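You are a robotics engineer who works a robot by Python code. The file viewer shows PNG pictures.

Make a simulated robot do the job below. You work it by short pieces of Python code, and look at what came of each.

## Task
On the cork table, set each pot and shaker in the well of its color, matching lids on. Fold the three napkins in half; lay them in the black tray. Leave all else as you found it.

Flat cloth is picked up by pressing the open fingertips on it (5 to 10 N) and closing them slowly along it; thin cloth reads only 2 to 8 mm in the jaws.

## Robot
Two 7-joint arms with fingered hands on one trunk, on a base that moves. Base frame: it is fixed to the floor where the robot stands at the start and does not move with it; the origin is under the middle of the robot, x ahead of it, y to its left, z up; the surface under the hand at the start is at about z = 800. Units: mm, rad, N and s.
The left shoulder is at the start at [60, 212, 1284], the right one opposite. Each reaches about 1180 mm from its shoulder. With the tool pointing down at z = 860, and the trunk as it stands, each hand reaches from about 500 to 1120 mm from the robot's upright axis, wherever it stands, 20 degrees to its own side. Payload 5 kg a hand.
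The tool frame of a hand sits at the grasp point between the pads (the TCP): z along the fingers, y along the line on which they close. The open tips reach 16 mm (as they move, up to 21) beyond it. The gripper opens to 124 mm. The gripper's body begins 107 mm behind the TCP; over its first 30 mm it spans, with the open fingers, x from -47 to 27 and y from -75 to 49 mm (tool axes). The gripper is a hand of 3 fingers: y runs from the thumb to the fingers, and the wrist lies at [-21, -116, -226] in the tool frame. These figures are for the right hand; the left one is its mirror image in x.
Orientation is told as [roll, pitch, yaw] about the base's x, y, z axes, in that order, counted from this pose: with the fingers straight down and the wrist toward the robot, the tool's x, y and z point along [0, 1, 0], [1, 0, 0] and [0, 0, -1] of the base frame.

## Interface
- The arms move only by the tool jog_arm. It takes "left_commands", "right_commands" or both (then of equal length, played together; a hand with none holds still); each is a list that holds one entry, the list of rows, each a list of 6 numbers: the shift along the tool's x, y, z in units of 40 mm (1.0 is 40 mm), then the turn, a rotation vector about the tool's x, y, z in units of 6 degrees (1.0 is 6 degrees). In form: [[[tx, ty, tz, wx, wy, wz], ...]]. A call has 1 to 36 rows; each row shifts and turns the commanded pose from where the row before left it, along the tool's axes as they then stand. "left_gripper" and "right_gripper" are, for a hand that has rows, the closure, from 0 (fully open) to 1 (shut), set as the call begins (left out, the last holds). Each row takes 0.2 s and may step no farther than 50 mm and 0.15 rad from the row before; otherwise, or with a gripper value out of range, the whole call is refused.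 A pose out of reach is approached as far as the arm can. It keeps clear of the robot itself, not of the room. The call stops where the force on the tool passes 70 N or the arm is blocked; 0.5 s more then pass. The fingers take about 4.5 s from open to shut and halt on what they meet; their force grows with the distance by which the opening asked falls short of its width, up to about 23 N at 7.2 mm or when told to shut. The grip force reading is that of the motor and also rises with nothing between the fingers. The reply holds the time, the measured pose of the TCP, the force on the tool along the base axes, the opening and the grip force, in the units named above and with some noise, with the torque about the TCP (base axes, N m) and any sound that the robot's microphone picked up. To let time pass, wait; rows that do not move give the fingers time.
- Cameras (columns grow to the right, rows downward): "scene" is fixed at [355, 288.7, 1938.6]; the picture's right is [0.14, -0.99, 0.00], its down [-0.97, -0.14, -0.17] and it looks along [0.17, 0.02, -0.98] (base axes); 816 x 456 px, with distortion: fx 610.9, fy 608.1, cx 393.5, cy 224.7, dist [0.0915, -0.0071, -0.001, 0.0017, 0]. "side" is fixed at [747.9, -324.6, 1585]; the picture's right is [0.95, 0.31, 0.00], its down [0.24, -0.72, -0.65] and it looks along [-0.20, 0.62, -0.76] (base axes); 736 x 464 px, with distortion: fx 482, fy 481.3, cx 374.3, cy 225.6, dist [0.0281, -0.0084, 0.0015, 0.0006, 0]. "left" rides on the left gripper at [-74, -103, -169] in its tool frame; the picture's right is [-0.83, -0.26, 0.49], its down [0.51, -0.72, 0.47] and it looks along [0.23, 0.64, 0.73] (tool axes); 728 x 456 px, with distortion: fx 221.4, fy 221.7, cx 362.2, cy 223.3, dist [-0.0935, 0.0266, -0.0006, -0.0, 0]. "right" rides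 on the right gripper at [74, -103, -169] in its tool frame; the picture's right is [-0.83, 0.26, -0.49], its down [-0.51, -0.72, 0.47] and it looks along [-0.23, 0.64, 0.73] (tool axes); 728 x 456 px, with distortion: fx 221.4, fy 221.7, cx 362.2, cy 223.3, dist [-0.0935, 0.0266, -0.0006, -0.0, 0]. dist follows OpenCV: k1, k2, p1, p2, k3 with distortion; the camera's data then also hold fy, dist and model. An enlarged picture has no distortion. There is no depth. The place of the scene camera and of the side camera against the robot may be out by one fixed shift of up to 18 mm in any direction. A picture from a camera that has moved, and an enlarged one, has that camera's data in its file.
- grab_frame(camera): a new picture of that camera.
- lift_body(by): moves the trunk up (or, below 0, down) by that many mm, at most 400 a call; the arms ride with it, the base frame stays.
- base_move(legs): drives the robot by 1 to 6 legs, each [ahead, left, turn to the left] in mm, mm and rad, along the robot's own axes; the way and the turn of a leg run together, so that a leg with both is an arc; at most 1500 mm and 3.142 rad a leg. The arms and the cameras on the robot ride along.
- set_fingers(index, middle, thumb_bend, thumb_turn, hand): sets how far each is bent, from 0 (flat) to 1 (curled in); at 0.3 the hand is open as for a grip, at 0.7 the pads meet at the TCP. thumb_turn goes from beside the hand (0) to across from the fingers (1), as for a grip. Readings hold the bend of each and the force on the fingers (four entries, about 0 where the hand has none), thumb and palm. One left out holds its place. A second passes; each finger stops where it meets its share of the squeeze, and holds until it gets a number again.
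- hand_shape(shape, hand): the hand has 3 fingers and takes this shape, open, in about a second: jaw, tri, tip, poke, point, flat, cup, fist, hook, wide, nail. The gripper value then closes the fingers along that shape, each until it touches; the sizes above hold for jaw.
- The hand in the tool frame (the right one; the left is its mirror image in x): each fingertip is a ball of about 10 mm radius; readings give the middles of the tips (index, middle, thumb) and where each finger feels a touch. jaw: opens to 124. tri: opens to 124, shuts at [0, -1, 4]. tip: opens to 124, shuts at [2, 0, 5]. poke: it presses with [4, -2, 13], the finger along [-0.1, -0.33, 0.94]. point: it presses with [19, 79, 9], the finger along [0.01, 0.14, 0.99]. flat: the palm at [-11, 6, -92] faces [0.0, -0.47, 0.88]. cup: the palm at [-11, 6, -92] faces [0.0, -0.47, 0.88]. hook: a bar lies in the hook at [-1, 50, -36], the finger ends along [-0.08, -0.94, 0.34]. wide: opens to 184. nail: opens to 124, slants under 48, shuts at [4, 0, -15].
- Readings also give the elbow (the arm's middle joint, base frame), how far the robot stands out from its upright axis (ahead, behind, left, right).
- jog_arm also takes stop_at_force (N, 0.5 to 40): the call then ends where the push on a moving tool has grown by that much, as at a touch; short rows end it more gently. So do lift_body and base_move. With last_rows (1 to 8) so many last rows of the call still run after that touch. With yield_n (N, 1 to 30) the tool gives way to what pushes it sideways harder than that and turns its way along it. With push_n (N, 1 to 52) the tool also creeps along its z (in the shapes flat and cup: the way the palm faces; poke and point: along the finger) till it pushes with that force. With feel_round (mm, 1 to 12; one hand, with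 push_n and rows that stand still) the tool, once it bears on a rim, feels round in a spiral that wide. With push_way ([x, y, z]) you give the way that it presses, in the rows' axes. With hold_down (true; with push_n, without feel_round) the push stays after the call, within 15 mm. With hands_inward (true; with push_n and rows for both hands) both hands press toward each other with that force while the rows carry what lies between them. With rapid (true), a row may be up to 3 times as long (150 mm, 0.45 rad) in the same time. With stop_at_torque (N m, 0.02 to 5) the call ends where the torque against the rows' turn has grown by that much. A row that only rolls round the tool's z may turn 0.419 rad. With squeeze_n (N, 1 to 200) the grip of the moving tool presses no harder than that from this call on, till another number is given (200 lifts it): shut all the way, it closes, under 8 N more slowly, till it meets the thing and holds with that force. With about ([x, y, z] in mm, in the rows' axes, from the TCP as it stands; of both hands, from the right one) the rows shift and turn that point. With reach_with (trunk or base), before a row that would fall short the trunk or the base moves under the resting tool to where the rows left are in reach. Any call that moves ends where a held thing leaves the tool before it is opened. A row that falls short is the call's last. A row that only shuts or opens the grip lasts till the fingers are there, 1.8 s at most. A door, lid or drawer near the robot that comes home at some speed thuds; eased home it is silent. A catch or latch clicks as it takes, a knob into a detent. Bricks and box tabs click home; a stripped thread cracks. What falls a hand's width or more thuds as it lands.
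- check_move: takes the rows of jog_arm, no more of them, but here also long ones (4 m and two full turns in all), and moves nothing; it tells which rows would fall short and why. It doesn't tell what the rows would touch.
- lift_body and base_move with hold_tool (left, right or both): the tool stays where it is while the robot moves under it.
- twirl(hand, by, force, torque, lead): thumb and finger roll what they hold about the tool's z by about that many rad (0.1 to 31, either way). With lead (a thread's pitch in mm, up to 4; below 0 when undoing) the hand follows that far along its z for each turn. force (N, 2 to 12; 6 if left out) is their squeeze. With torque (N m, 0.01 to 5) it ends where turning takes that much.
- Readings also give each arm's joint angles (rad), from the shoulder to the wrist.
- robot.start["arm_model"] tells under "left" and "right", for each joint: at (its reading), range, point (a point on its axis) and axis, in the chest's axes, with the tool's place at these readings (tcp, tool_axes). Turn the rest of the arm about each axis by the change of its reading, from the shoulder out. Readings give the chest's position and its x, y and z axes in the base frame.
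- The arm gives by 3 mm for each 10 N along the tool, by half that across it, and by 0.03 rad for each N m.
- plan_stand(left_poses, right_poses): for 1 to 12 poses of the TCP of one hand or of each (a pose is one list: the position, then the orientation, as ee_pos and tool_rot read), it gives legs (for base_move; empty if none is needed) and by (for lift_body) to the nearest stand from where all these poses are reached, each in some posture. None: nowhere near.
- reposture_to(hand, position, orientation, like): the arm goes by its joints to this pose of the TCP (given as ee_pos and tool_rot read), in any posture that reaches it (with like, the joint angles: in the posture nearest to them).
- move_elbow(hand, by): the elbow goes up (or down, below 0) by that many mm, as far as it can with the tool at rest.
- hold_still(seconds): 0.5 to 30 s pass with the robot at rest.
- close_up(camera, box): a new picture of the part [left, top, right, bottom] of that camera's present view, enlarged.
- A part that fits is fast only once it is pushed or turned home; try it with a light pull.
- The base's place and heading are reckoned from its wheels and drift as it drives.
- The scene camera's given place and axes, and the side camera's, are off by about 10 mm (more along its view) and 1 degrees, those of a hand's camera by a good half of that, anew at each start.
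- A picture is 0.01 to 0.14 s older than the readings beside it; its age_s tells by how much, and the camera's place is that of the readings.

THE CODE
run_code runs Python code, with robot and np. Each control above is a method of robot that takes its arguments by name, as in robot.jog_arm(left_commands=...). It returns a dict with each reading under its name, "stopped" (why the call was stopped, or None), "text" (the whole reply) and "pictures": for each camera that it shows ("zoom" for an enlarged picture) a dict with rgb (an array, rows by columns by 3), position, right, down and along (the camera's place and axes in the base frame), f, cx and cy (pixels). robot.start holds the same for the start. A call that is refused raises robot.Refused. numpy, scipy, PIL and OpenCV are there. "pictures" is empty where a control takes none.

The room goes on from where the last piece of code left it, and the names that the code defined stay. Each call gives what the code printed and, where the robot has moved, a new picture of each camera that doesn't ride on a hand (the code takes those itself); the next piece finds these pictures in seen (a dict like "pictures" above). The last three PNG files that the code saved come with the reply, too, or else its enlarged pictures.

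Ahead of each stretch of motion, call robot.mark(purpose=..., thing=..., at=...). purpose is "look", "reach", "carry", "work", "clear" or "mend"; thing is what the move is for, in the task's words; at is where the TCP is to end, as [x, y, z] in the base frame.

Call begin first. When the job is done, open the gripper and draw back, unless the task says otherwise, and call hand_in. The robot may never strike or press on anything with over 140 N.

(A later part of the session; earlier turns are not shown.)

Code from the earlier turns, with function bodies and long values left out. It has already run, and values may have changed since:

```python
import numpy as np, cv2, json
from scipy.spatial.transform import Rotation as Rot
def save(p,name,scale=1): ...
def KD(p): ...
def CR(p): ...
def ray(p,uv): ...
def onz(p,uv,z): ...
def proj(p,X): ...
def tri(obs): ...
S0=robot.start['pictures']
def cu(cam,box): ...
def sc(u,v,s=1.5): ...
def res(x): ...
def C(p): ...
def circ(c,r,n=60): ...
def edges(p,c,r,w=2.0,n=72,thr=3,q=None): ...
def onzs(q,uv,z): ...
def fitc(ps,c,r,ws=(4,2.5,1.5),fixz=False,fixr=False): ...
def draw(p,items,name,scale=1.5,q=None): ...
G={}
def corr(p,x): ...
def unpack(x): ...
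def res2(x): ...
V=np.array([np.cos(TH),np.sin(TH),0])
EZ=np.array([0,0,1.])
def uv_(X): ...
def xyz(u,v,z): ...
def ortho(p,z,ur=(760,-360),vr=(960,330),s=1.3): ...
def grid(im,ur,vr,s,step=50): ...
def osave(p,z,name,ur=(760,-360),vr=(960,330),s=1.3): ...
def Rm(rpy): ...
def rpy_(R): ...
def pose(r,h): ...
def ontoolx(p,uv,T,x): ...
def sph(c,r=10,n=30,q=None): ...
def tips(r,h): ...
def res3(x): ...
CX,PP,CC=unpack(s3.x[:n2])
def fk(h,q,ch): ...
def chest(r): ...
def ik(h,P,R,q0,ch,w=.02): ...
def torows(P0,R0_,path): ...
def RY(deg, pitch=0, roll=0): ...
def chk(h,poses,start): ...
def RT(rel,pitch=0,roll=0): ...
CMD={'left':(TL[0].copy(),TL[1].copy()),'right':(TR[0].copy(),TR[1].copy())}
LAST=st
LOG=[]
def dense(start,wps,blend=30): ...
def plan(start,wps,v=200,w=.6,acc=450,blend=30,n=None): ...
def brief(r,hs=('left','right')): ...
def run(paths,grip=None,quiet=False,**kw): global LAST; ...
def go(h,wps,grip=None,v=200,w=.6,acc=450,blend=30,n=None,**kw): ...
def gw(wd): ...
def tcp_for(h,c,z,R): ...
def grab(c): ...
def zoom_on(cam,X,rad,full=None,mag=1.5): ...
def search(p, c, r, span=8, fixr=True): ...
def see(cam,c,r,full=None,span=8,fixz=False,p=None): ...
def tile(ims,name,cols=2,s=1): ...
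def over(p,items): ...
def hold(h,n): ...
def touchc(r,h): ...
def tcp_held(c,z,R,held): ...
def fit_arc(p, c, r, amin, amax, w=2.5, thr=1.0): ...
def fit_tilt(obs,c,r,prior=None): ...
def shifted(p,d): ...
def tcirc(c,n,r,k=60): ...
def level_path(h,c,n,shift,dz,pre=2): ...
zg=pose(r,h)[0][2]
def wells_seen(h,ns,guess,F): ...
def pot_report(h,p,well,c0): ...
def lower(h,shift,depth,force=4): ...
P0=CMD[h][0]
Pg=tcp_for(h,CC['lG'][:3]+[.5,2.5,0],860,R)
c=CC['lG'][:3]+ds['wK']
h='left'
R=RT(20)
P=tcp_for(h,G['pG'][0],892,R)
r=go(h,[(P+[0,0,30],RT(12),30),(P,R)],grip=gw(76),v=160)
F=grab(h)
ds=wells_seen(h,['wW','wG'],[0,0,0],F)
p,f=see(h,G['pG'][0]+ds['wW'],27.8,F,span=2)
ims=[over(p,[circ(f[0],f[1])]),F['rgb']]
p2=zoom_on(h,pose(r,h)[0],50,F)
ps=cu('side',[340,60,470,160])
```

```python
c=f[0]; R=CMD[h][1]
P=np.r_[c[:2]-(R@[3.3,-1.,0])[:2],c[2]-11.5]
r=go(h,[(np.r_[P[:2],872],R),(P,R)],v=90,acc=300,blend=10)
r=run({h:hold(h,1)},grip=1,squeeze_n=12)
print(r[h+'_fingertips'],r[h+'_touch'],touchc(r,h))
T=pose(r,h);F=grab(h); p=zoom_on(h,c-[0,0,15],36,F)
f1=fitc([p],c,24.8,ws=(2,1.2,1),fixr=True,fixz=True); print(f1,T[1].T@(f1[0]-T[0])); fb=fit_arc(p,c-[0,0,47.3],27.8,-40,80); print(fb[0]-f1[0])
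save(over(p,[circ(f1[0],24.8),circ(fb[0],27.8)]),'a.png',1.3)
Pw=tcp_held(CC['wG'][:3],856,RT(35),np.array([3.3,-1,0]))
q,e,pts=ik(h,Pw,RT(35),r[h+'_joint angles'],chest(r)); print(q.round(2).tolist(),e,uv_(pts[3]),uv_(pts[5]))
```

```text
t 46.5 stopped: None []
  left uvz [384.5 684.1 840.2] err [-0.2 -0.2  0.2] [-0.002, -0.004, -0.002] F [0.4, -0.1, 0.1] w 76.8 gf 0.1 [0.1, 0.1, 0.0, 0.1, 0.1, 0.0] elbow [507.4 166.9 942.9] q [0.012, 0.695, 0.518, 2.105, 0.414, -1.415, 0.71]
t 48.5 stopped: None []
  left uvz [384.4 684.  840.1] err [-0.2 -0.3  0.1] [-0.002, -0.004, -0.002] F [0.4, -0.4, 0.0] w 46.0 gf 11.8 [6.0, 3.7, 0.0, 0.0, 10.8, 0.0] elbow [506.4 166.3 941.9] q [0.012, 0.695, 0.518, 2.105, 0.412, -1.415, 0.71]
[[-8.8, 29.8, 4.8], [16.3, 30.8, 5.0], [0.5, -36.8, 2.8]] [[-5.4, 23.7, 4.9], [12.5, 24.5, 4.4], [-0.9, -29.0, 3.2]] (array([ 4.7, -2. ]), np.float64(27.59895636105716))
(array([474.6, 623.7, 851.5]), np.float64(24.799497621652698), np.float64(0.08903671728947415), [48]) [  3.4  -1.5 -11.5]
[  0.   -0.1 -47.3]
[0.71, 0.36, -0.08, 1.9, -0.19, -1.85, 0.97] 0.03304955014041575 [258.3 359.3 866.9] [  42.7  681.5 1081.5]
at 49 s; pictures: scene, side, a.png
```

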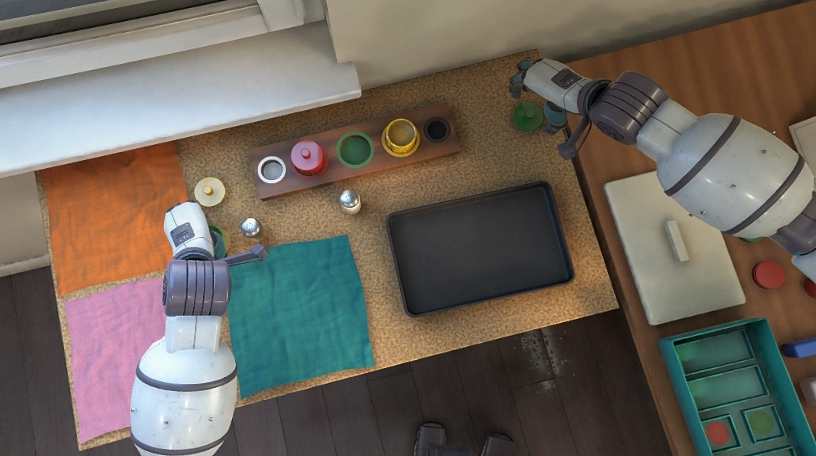

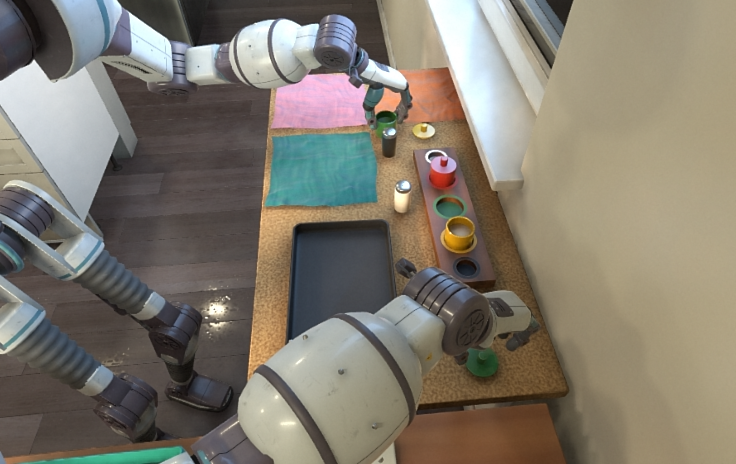

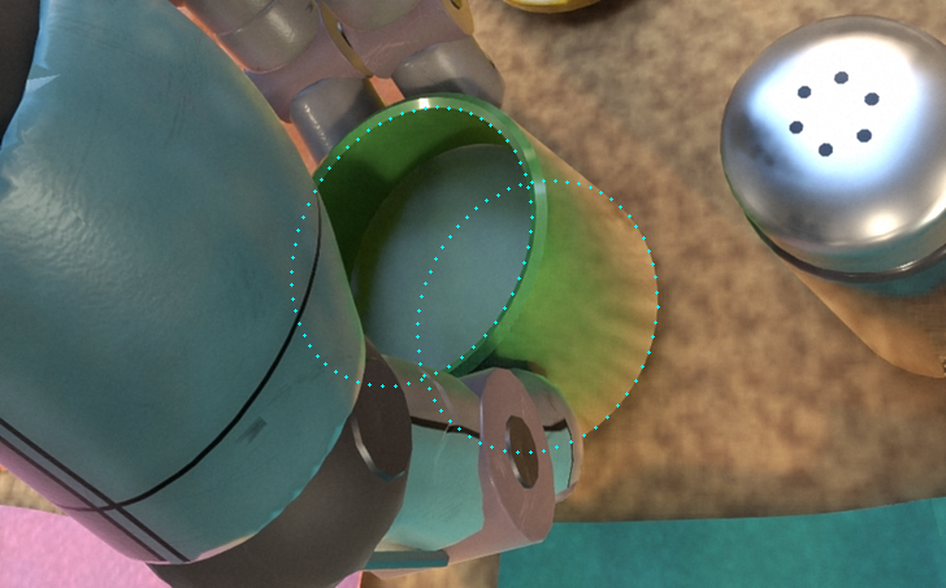

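```python
print('cabinet foot',uv_(onz(C(S0['side']),(135,152),0)),onz(C(S0['side']),(135,152),0), onz(C(S0['side']),(20,290),0))
held=np.array([3.8,-1.7,-11.5]); zg=pose(r,h)[0][2]
R=RT(35); Ph=tcp_held(CC['wG'][:3]+[0,-2.5,0],zg+28.5+11,R,held)
robot.mark(purpose='carry',thing='green pot',at=[float(Ph[0]),float(Ph[1]),854.])
r=robot.move_elbow(hand='left',by=120); LAST=r; brief(r,['left'])
q,e,pts=ik(h,Pw,RT(35),r[h+'_joint angles'],chest(r)); print(q.round(2).tolist(),e,uv_(pts[3]),uv_(pts[5]))
```

```text
cabinet foot [1365.  -444.3    0. ] [-944.8 1080.7    0. ] [-870.5  255.7    0. ]
t 50.0 stopped: None []
  left uvz [384.8 683.9 839.7] err [-0.5 -0.  -0.3] [-0.001, 0.002, 0.001] F [0.5, -0.1, -0.1] w 45.6 gf 12.2 [6.1, 4.0, 0.1, 0.0, 11.2, 0.0] elbow [ 594.9  190.1 1067. ] q [-0.23, 0.997, 0.473, 2.101, 0.513, -1.255, 1.047]
[0.73, 0.52, -0.22, 1.9, -0.03, -1.86, 1.15] 0.04101039303993835 [317.4 385.  900. ] [  42.7  681.5 1081.5]
at 50 s; pictures: scene, side
```

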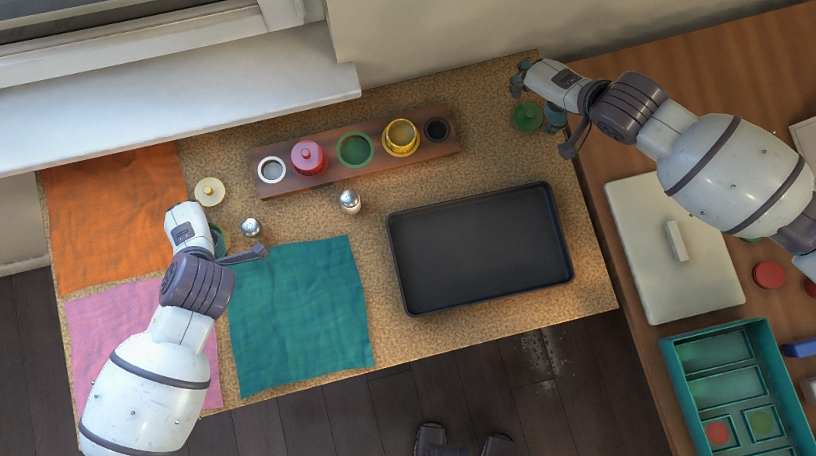

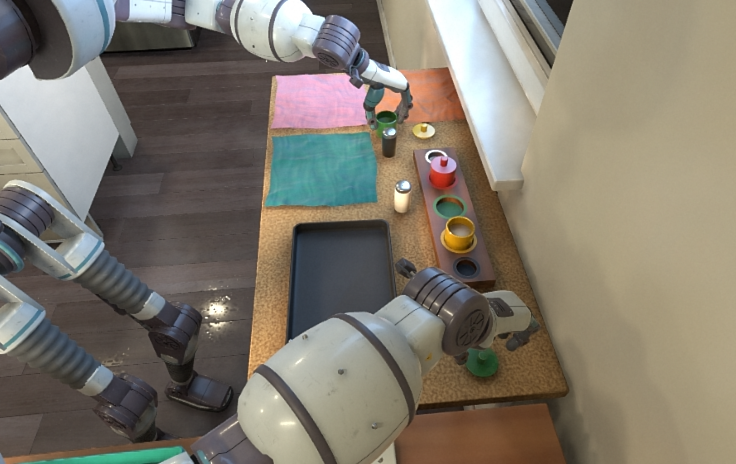

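```python
def jac(h,q,ch):
    P,R,pts=fk(h,q,ch); J=np.zeros((6,7))
    for i in range(7):
        d=np.array(q,float); d[i]+=1e-4; p2,R2,_=fk(h,d,ch); J[:3,i]=(p2-P)/1e-4/1000; J[3:,i]=Rot.from_matrix(R2@R.T).as_rotvec()/1e-4
    return P,R,pts,J
def simarm(h,q,path,ch,sub=2):
    q=np.array(q,float); out=[]
    for Pt,Rt in path:
        for k in range(sub):
            P,R,pts,J=jac(h,q,ch); e=np.r_[(Pt-P)/1000,Rot.from_matrix(Rt@R.T).as_rotvec()]; q=q+np.linalg.pinv(J)@e
        out.append((q.copy(),fk(h,q,ch)[2]))
    return out
for a,b in [(2,3),(6,7),(-7,-6)]:
    ra,rb=LOG[a],LOG[b]
    o=simarm('right',ra['right_joint angles'],plan(pose(ra,'right'),[pose(rb,'right')]),chest(ra)); print(np.round(o[-1][0],2).tolist(),rb['right_joint angles'],o[-1][1][3],rb['right_elbow'])
P0=CMD[h][0]
wps=[(np.r_[P0[:2],940],CMD[h][1],22),(xyz(150,745,942),RT(33),50),(np.r_[Ph[:2],935]-V*3,R,25),(Ph,R)]
path=plan(CMD[h],wps,v=160,acc=300)
o=simarm(h,r[h+'_joint angles'],path+[(Ph-[0,0,26],R)],chest(r))
for q,pts in o[::3]+o[-1:]: print(np.round(q,2).tolist(),uv_(pts[3]))
print(len(path),chk(h,path+[(Ph-[0,0,26],R)],CMD[h])['text'])
```

```text
[1.58, -0.31, -1.38, 0.91, 1.37, -0.99, -0.49] [1.639, -0.302, -1.484, 0.909, 1.485, -0.93, -0.482] [ 473.8  -32.  1120. ] [483.0, -35.0, 1142.0]
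[1.62, 0.23, -1.56, 1.38, 0.8, -0.94, 0.8] [1.614, 0.232, -1.553, 1.382, 0.791, -0.944, 0.799] [ 504.9 -285.9 1123.2] [503.9, -286.0, 1119.9]
[1.6, 0.02, -1.52, 1.38, 0.7, -1.1, 0.91] [1.59, 0.023, -1.515, 1.382, 0.696, -1.1, 0.902] [ 506.3 -186.4 1109.7] [505.1, -186.1, 1107.0]
[-0.23, 1.0, 0.49, 2.11, 0.52, -1.26, 1.04] [ 596.3  190.2 1068.5]
[-0.25, 1.04, 0.64, 2.18, 0.64, -1.39, 1.01] [ 604.5  200.9 1088.6]
[-0.01, 1.27, 0.3, 2.21, 0.64, -1.49, 1.36] [ 602.3  298.6 1148.4]
[0.68, 1.2, -0.37, 2.17, 0.58, -1.71, 1.52] [ 543.6  388.8 1115.3]
[0.93, 0.93, -0.53, 2.05, 0.43, -1.92, 1.5] [ 444.8  449.4 1042.7]
[0.95, 0.85, -0.61, 1.93, 0.35, -1.86, 1.52] [ 410.2  456.2 1016.5]
[0.92, 0.84, -0.63, 1.9, 0.32, -1.81, 1.54] [ 410.2  448.3 1007.3]
17 every row is in reach
left fingertips at the last pose, as now bent (base frame): [[713.0, 413.0, 849.0], [692.0, 426.0, 849.0], [670.0, 360.0, 851.0]]
at 50 s; pictures: scene, side
```

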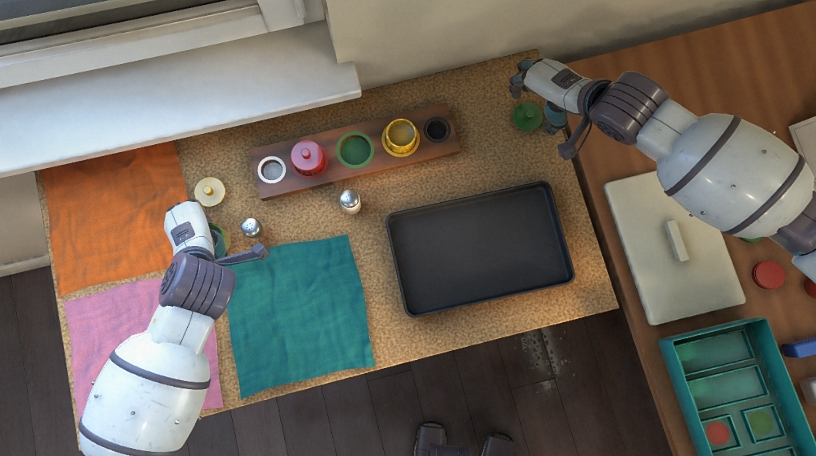

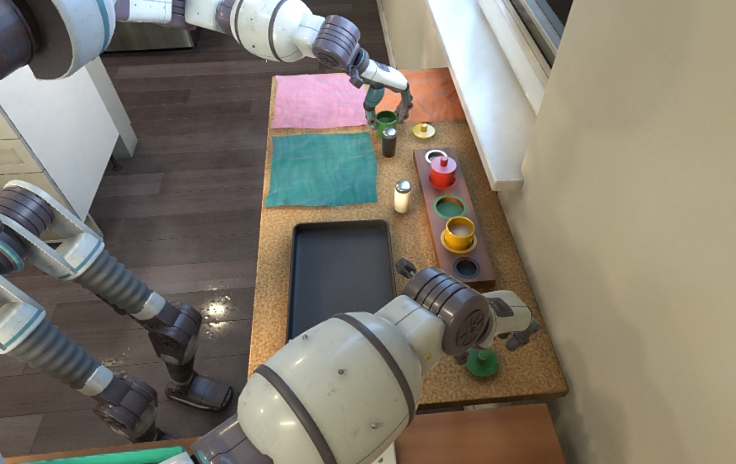

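```python
r=run({h:path})
T=pose(r,h);F=grab(h)
def pot_report(h,p,well,c0):
    a=(-80,40) if h=='right' else (-40,80); b=(-90,60) if h=='right' else (-60,90)
    f=fitc([p],c0,24.8,ws=(1.6,1.2,1),fixr=True,fixz=True); fb=fit_arc(p,c0-[0,0,47.3],27.8,*a); w2=fit_arc(p,well,36.1,*b,w=2)
    print('touch',uv_(c0-well),'rim',uv_(f[0]-well),round(f[2],2),'foot',uv_(fb[0]-well),fb[1:],'ring',uv_(w2[0]-well),w2[1:])
    save(over(p,[circ(f[0],24.8),circ(fb[0],27.8),circ(well,36.1)]),'a.png',1.7); return f[0],fb[0],w2[0]
ds=wells_seen(h,['wK','wY'],[0,-2.5,-2],F)
save(F,'b.png',1.5)
well=CC['wG'][:3]+ds['wK']
p=zoom_on(h,well+[0,0,25],40,F,mag=1.6)
c0=T[0]+T[1]@np.r_[touchc(r,h)[0]+[-1,.4],-11.5]
top_,foot_,ring_=pot_report(h,p,well,c0)
```

```text
t 54.2 stopped: None []
  left uvz [ 89.2 788.9 879.1] err [ 0.4  0.3 -0.5] [0.0, 0.0, 0.001] F [0.4, 0.3, -1.3] w 45.6 gf 11.2 [6.2, 4.0, 0.0, 0.0, 11.3, 0.0] elbow [ 403.1  448.5 1001.9] q [0.915, 0.817, -0.564, 1.922, 0.307, -1.859, 1.487]
wK diff [ 0.8 -5.6 -1.3] 0.05 [72]
wY diff [ 1.5 -5.4 -1.1] 0.06 [62]
touch [ 3.   0.7 61.4] rim [ 3.6  0.5 61.4] 0.11 foot [ 2.6  1.2 14.1] (np.float64(0.08807300256925465), 48) ring [-0.2  1.5  0. ] (np.float64(0.07056783298979141), 60)
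at 54 s; pictures: scene, side, b.png, a.png
```

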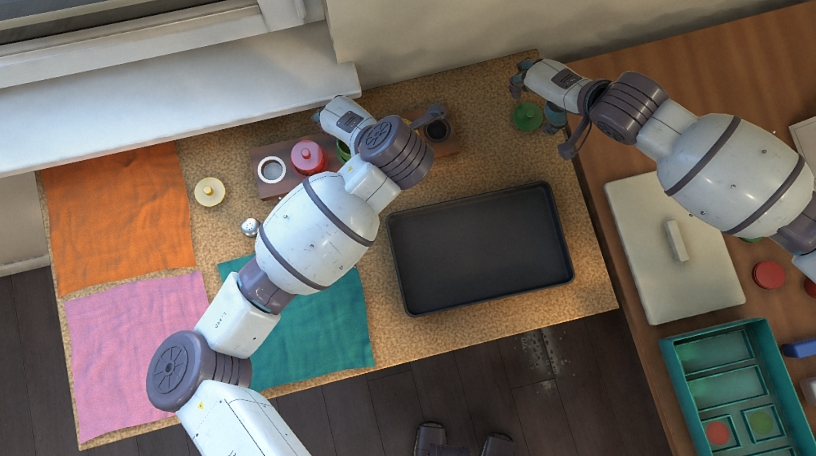

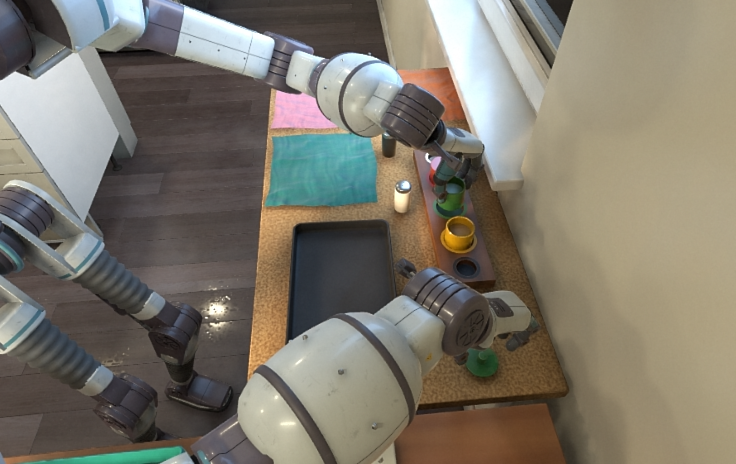

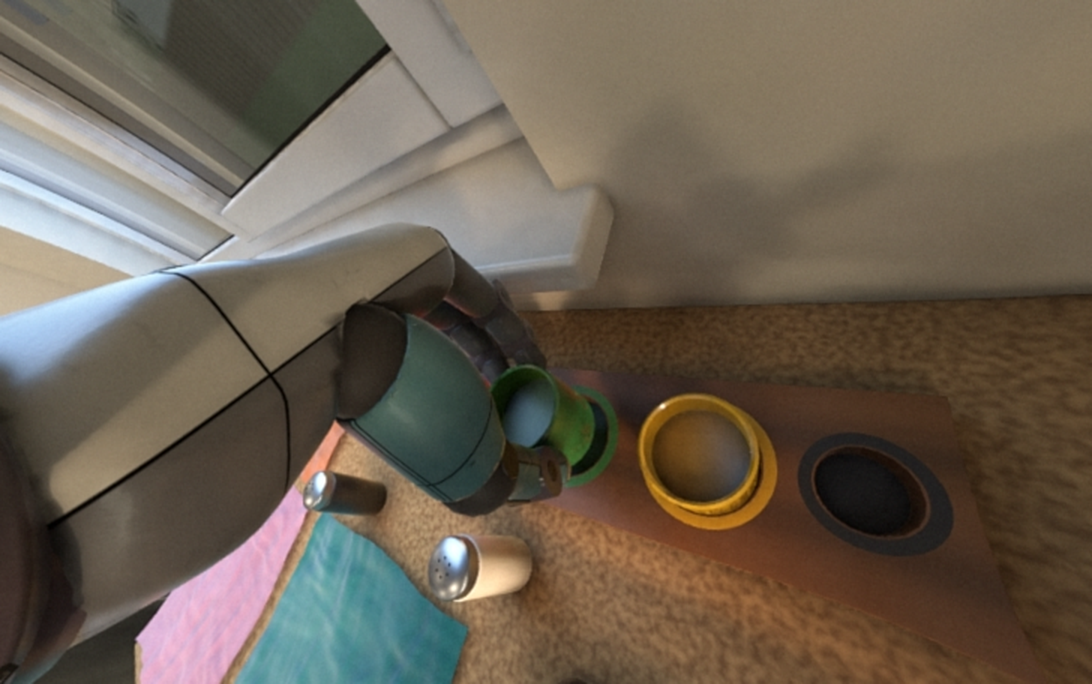

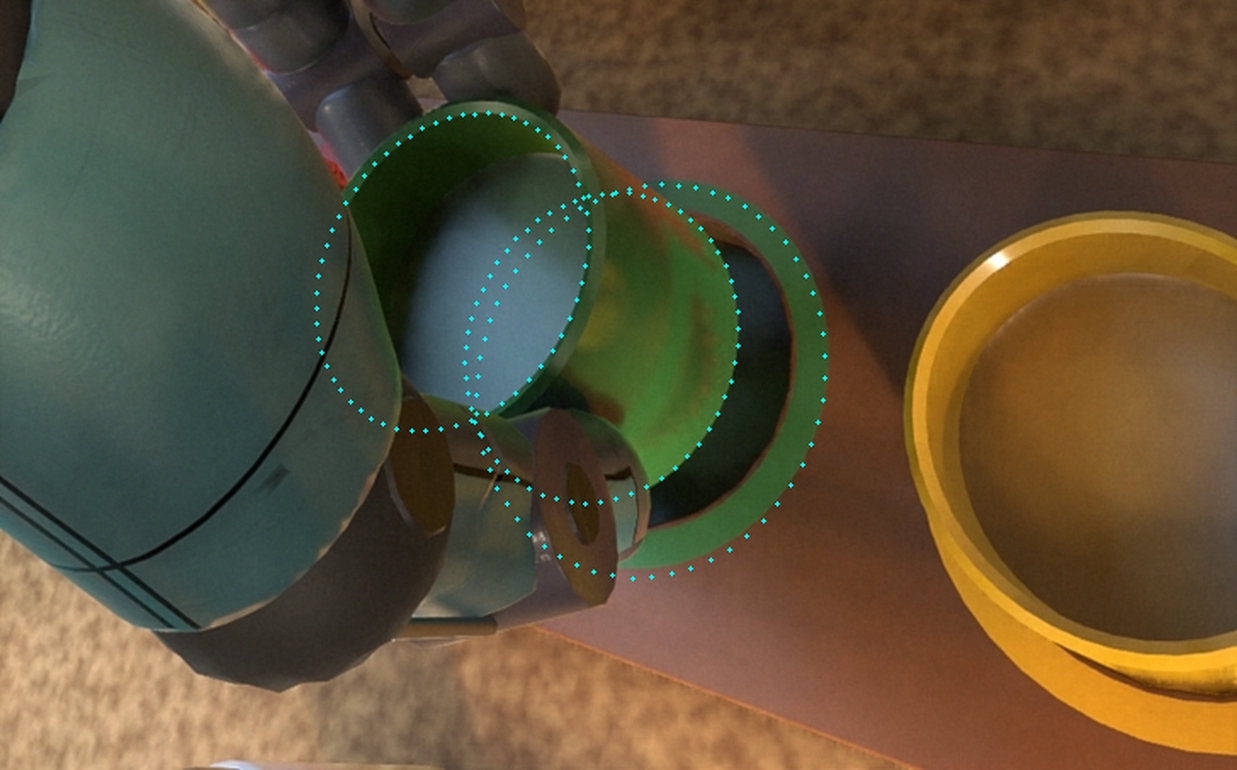

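```python
r=lower(h,xyz(-2.9,.4,0),pose(r,h)[0][2]-(zg+14.))
ps=cu('side',[400,130,510,250]);ps['cam']='side'; save(ps,'a.png',1.3)
```

```text
t 56.9 stopped: stopped in row 10 (left hand): the force on the tool changed by as much as was asked; the commanded pose now lies on the row's line, as far along as the tool got []
  left uvz [ 86.7 789.1 853.2] err [0.  0.6 3.6] [-0.001, -0.002, 0.001] F [0.8, 0.3, -0.3] w 46.0 gf 11.7 [7.4, 5.7, 0.0, 0.0, 12.2, 0.0] elbow [399.5 441.6 992. ] q [0.888, 0.799, -0.572, 1.895, 0.278, -1.822, 1.496]
down 25.899999999999977 expected 25.0
at 57 s; pictures: scene, side, a.png
```

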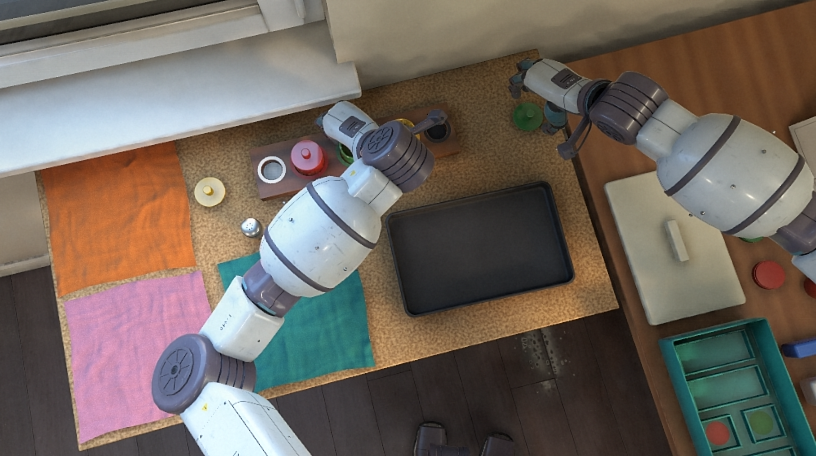

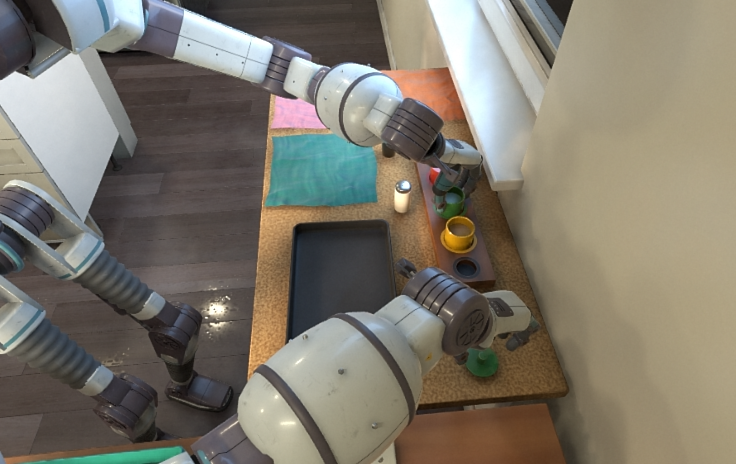

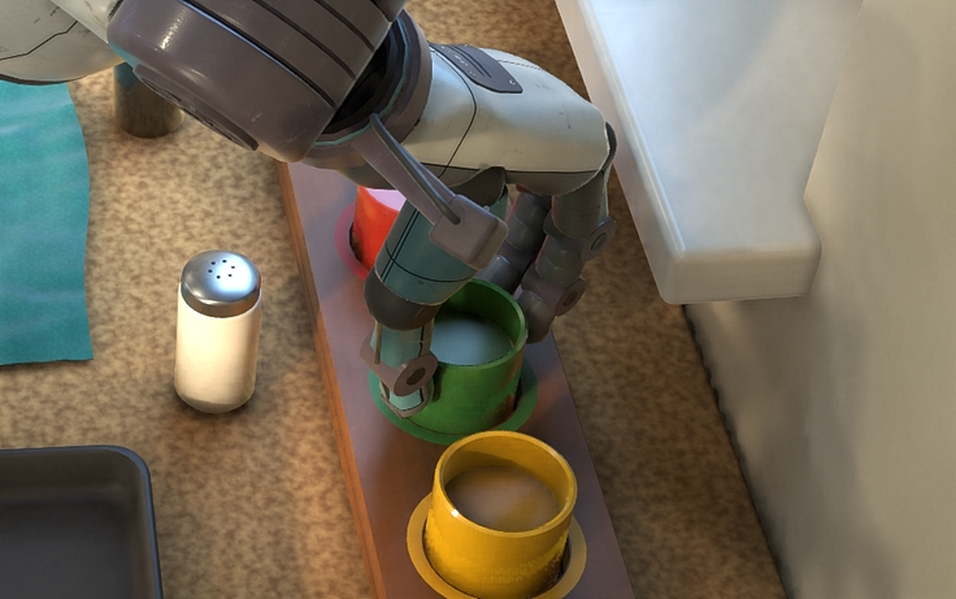

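```python
robot.mark(purpose='clear',thing='green pot',at=[float(a) for a in CMD[h][0]+[0,0,45]])
r=run({h:hold(h,1)},grip=gw(62))
R=RT(25); P0=CMD[h][0]; Pg=tcp_for(h,PP['salt']+[1.5,-4,0],903,R)
robot.mark(purpose='reach',thing='white shaker',at=[float(Pg[0]),float(Pg[1]),853.])
r=go(h,[(P0+[0,0,54],CMD[h][1],20),(Pg+[0,0,10],R,10),(Pg,R)],v=160,acc=400)
F=grab(h); ds=wells_seen(h,['wK','wY'],[1,-4.5,-1],F)
c=PP['salt']+ds['wY']
p=zoom_on(h,c-[0,0,30],30,F); save(over(p,[circ(c-[0,0,z_],17.5,40) for z_ in (6,14,72)]+[[c]]),'a.png',1.7)
ps=cu('side',[360,150,450,225]);ps['cam']='side'; save(over(ps,[circ(PP['salt']-[0,0,z_],17.5,40) for z_ in (14,72)]),'b.png',1.5)
```

```text
t 58.2 stopped: None []
  left uvz [ 86.7 788.9 853.2] err [-0.2 -0.1  0. ] [0.001, -0.003, 0.001] F [0.2, -0.1, -0.1] w 62.3 gf 0.1 [0.0, 0.1, 0.0, 0.0, 0.0, 0.0] elbow [399.5 441.6 992. ] q [0.888, 0.801, -0.574, 1.895, 0.278, -1.822, 1.496]
t 60.1 stopped: None []
  left uvz [116.9 689.9 902.9] err [ 0.3 -0.5 -0.1] [0.002, 0.002, 0.003] F [0.4, 0.1, 0.1] w 62.3 gf 0.1 [0.1, 0.0, 0.1, 0.0, 0.1, 0.1] elbow [ 480.4  400.  1028.9] q [0.721, 0.977, -0.471, 2.225, 0.394, -1.841, 1.478]
wK diff [-0.4 -6.8 -2.6] 0.05 [72]
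wY diff [-0.1 -6.6 -2.1] 0.06 [59]
at 60 s; pictures: scene, side, a.png, b.png
```

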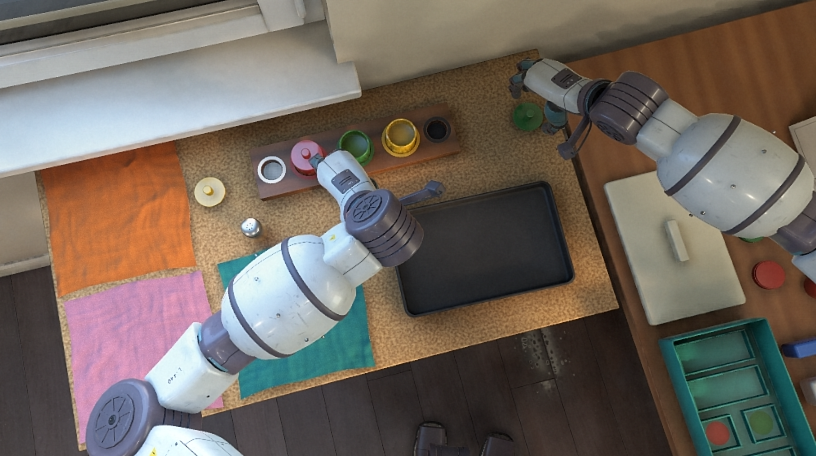

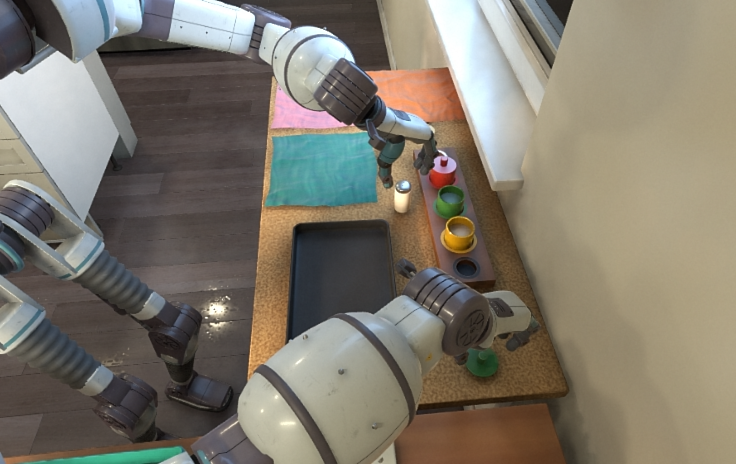

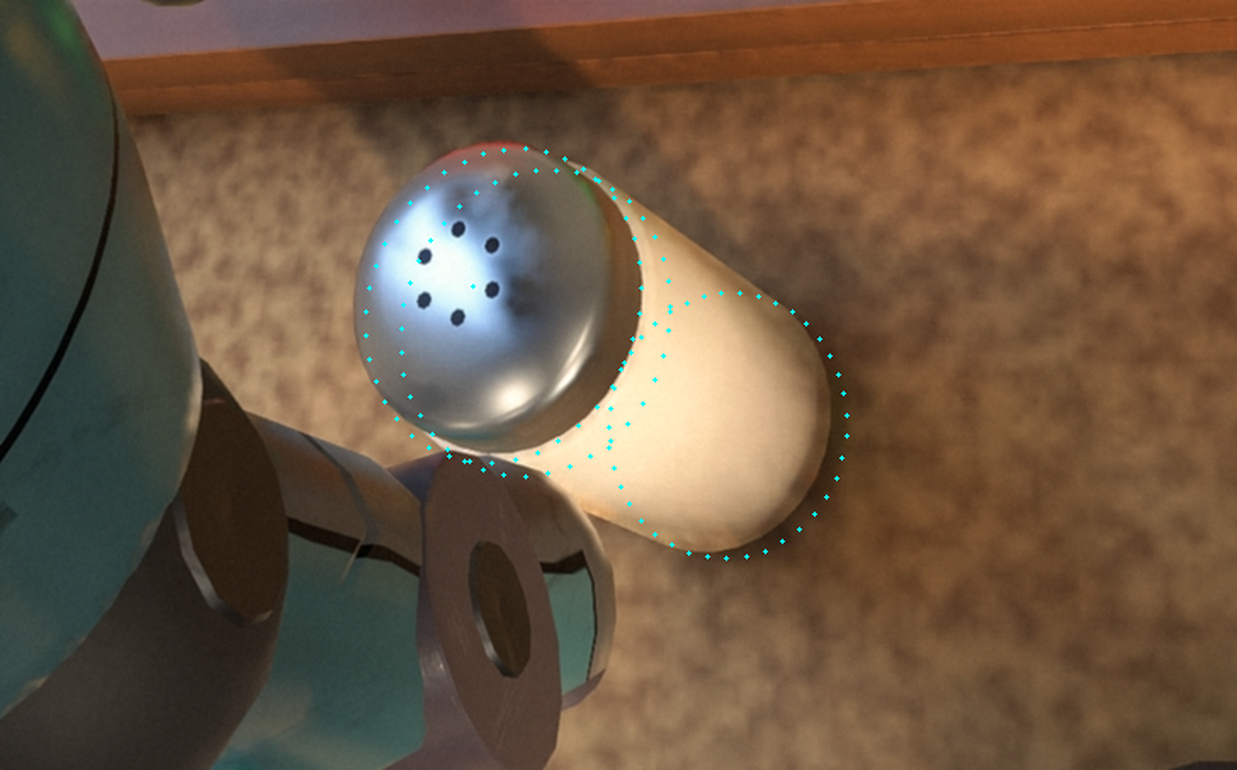

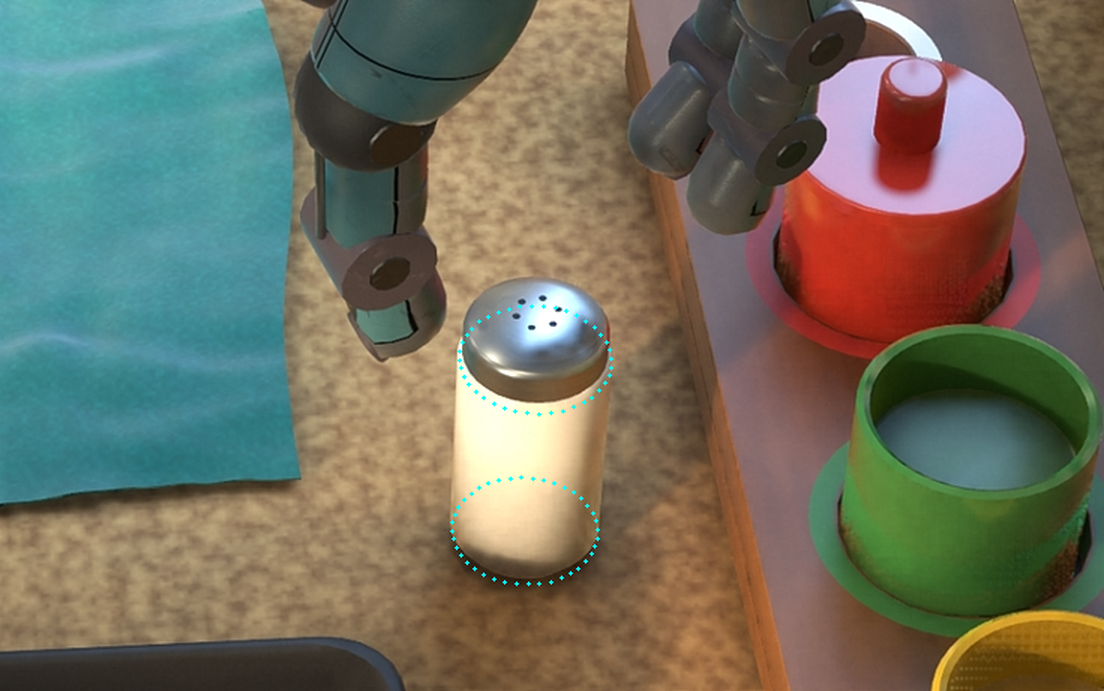

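```python
def holes(p,c,rad=9):
    q=C(p); u=proj(q,c)[0]; rp=np.linalg.norm(proj(q,circ(c,rad,8))-u,axis=1).max()
    g=cv2.cvtColor(p['rgb'],cv2.COLOR_RGB2GRAY); k=int(rp*.5)|1
    bh=cv2.morphologyEx(g,cv2.MORPH_BLACKHAT,cv2.getStructuringElement(cv2.MORPH_ELLIPSE,(k,k)))
    m=np.zeros_like(g); cv2.circle(m,(int(u[0]),int(u[1])),int(rp),1,-1); bh=bh*m
    n,lab,stt,cen=cv2.connectedComponentsWithStats((bh>bh.max()*.3).astype('u1')); i=np.argsort(-stt[1:,4])[:6]+1
    X=onzs(q,cen[i],c[2]); A=np.c_[2*X[:,:2],np.ones(len(X))]; s=np.linalg.lstsq(A,(X[:,:2]**2).sum(1),rcond=None)[0]
    return np.r_[s[:2],c[2]],np.linalg.norm(X[:,:2]-s[:2],axis=1)
c1,rr=holes(p,c); print(c1-c,rr.round(2).tolist())
for hh in (64,66,68): print(hh,fit_arc(p,c1-[0,0,hh],17.3,-60,80)[0]-c1)
R=CMD[h][1]; P=np.r_[c1[:2]-(R@[3.5,-1.,0])[:2],c1[2]-24]-(pose(r,h)[0]-CMD[h][0])*.5
r=go(h,[(np.r_[P[:2],886],R),(P,R)],v=90,acc=300,blend=10,grip=gw(50))
r=run({h:hold(h,1)},grip=1,squeeze_n=12)
print(r[h+'_fingertips'],r[h+'_touch'],touchc(r,h))
T=pose(r,h);F=grab(h); p=zoom_on(h,c1-[0,0,30],32,F); save(over(p,[circ(c1-[0,0,66],17.3,40),[c1]]),'a.png',1.5)
```

```text
[0.6 2.6 0. ] [4.95, 4.95, 4.93, 4.97, 4.93, 4.97]
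64 [  0.4  -1.2 -64. ]
66 [  0.7  -0.5 -66. ]
68 [ -0.5  -1.9 -68. ]
t 61.6 stopped: None []
  left uvz [118.8 688.7 849.1] err [-0.7 -0.5 -0.7] [0.002, 0.002, 0.003] F [-0.1, 0.2, 0.0] w 49.8 gf 0.0 [0.1, 0.0, 0.1, 0.1, 0.0, 0.0] elbow [ 484.   384.3 1017. ] q [0.66, 0.967, -0.511, 2.175, 0.328, -1.749, 1.508]
t 63.2 stopped: None []
  left uvz [118.7 688.6 849.2] err [-0.8 -0.6 -0.6] [0.002, 0.002, 0.003] F [0.1, 0.2, 0.1] w 28.9 gf 7.5 [3.9, 2.6, 0.1, 0.0, 6.9, 0.1] elbow [ 484.   384.3 1017. ] q [0.658, 0.967, -0.511, 2.175, 0.328, -1.749, 1.508]
[[-9.1, 21.7, 5.2], [14.8, 23.5, 4.9], [-0.3, -26.4, 2.7]] [[-5.0, 14.5, 4.8], [11.8, 15.6, 5.6], [0.9, -18.1, 3.3]] (array([ 4.4, -0.6]), np.float64(17.82447184710282))
at 63 s; pictures: scene, side, a.png
```

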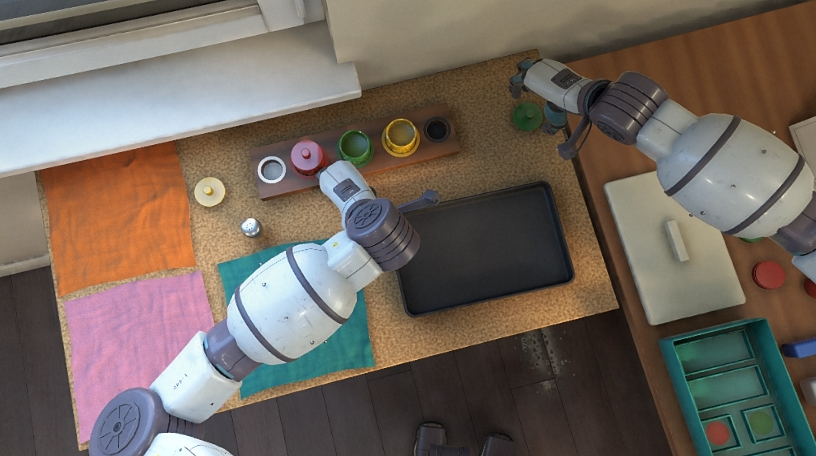

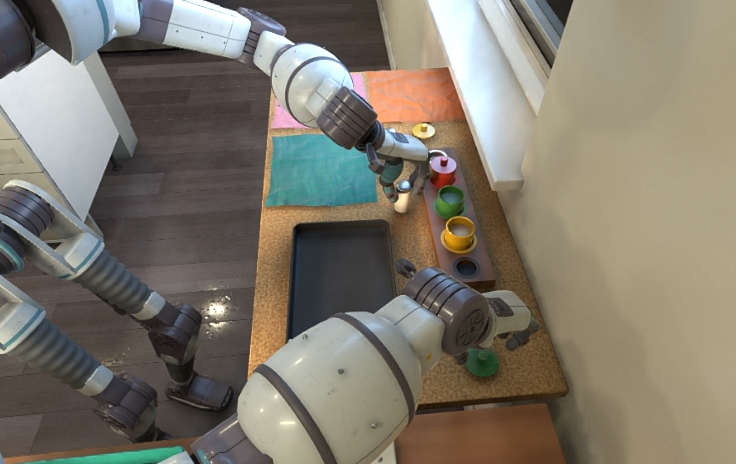

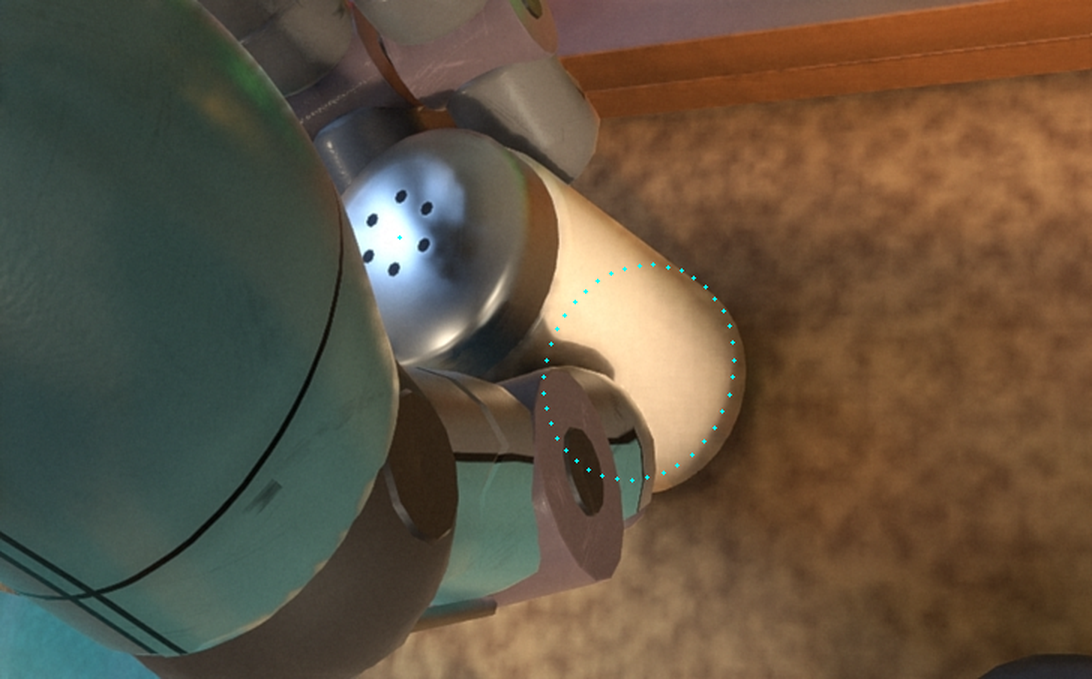

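```python
def foot_sh(h,p,c):
    return fit_arc(p,c,17.3,-40,80,w=2.5)
c2,_=holes(p,c1); fb=foot_sh(h,p,c2-[0,0,69]); print('rest: foot-top',fb[0]-c2,fb[1:])
FOFF=T[1].T@((fb[0]-c2)*[1,1,0]); top_t=T[1].T@(c2-T[0]); print(top_t,FOFF); zg=T[0][2]
R=RT(35); P0=CMD[h][0]; Ph=tcp_held(CC['wW'][:3]+[1,-4,0],zg+28.5+10,R,top_t)
wps=[(np.r_[P0[:2],900],CMD[h][1],25),(xyz(uv_(Ph)[0]-4,700,902),RT(33),40),(np.r_[Ph[:2],900],R,10),(Ph,R)]
robot.mark(purpose='carry',thing='white shaker',at=[float(Ph[0]),float(Ph[1]),863.])
r=go(h,wps,v=170,acc=350)
def shaker_report(h,wn,ds):
    T=pose(LAST,h); well=CC[wn][:3]+ds
    p=zoom_on(h,well+[0,0,35],36,F,mag=1.7); c0=T[0]+T[1]@top_t
    ct,rr=holes(p,c0); fb=foot_sh(h,p,c0-[0,0,69]+T[1]@FOFF); ft=fb[0]-T[1]@FOFF; w2=fit_arc(p,well,26.2,-60,90,w=2)
    print('pred',uv_(c0-w2[0]),'top',uv_(ct-w2[0]),rr.round(1),'foot',uv_(ft-w2[0]),fb[1:],'ring-pred',uv_(w2[0]-well),w2[1:],touchc(LAST,h))
    save(over(p,[[ct],circ(fb[0],17.3,40),circ(w2[0],26.2)]),'a.png',1.7); return ct,ft,w2[0]
F=grab(h); ds=wells_seen(h,['wK','wY','wG'],[0,-4,-2],F)
ct,ft,ring=shaker_report(h,'wW',ds['wG'])
```

```text
rest: foot-top [ -1.1  -1.8 -69. ] (np.float64(0.07724775043950949), 48)
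[  3.2   0.7 -24.5] [-0.3 -2.1 -0. ]
t 65.7 stopped: None []
  left uvz [246.9 786.9 887.9] err [0.  0.  0.2] [-0.001, -0.002, 0.003] F [0.1, 0.2, -0.9] w 27.4 gf 11.9 [5.4, 3.7, 0.0, 0.1, 10.2, 0.1] elbow [ 524.2  383.7 1073. ] q [0.639, 1.101, -0.323, 1.972, 0.482, -1.642, 1.457]
Traceback (most recent call last):
  File "code28", line 10, in wells_seen
    p,f=see(h,CC[n][:3]+guess,CC[n][3],F,span=5); ds[n]=f[0]-CC[n][:3]; print(n,'diff',ds[n],round(f[2],2),f[3]); obs[n]=(p,f)
        ~~~^^^^^^^^^^^^^^^^^^^^^^^^^^^^^^^^^^^^^
  File "code13", line 21, in see
    p=p or zoom_on(cam,c,r,full); c1=search(p,c,r,span); f=fitc([p],c1,r,ws=(1.6,1.2,1),fixr=not fixz,fixz=fixz); return p,f
           ~~~~~~~^^^^^^^^^^^^^^
  File "code13", line 8, in zoom_on
    p=cu(cam,box); p['cam']=cam; return p
  File "code3", line 3, in cu
    return robot.close_up(camera=cam,box=[int(b) for b in box])['pictures']['zoom']
           ~~~~~~~~~~~~~~^^^^^^^^^^^^^^^^^^^^^^^^^^^^^^^^^^^^^^
Refused: 1753 is not a number from 0 to 728
at 66 s; pictures: scene, side
```

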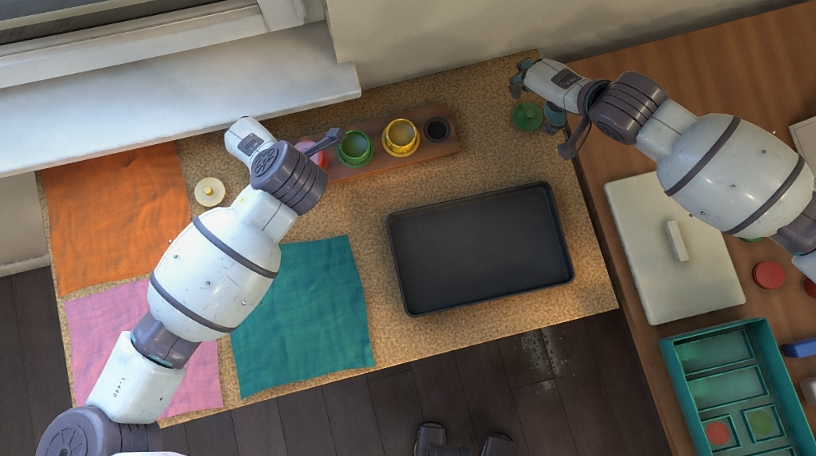

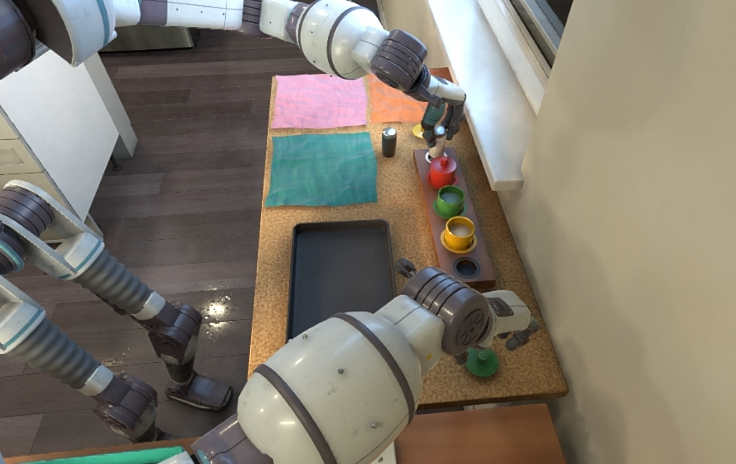

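```python
ds=wells_seen(h,['wG','wR'],[0,-4,-2],F)
ct,ft,ring=shaker_report(h,'wW',ds['wG'])
ps=cu('side',[390,110,490,190]);ps['cam']='side'; save(ps,'b.png',1.5)
```

```text
wG diff [ 0.1 -4.  -1.8] 0.06 [57]
wR diff [ 0.7 -3.8 -1.9] 0.05 [45]
pred [-0.  -0.3 83.7] top [-2.4 -0.6 83.7] [7.3 5.2 3.3 3.7 4.9 6.7] foot [-0.6 -0.5 14.7] (np.float64(0.07058853090755868), 48) ring-pred [-0.3  1.1  0. ] (np.float64(0.050256039544803954), 60) (array([ 3.3, -0.5]), np.float64(17.9206915599429))
at 66 s; pictures: a.png, b.png
```

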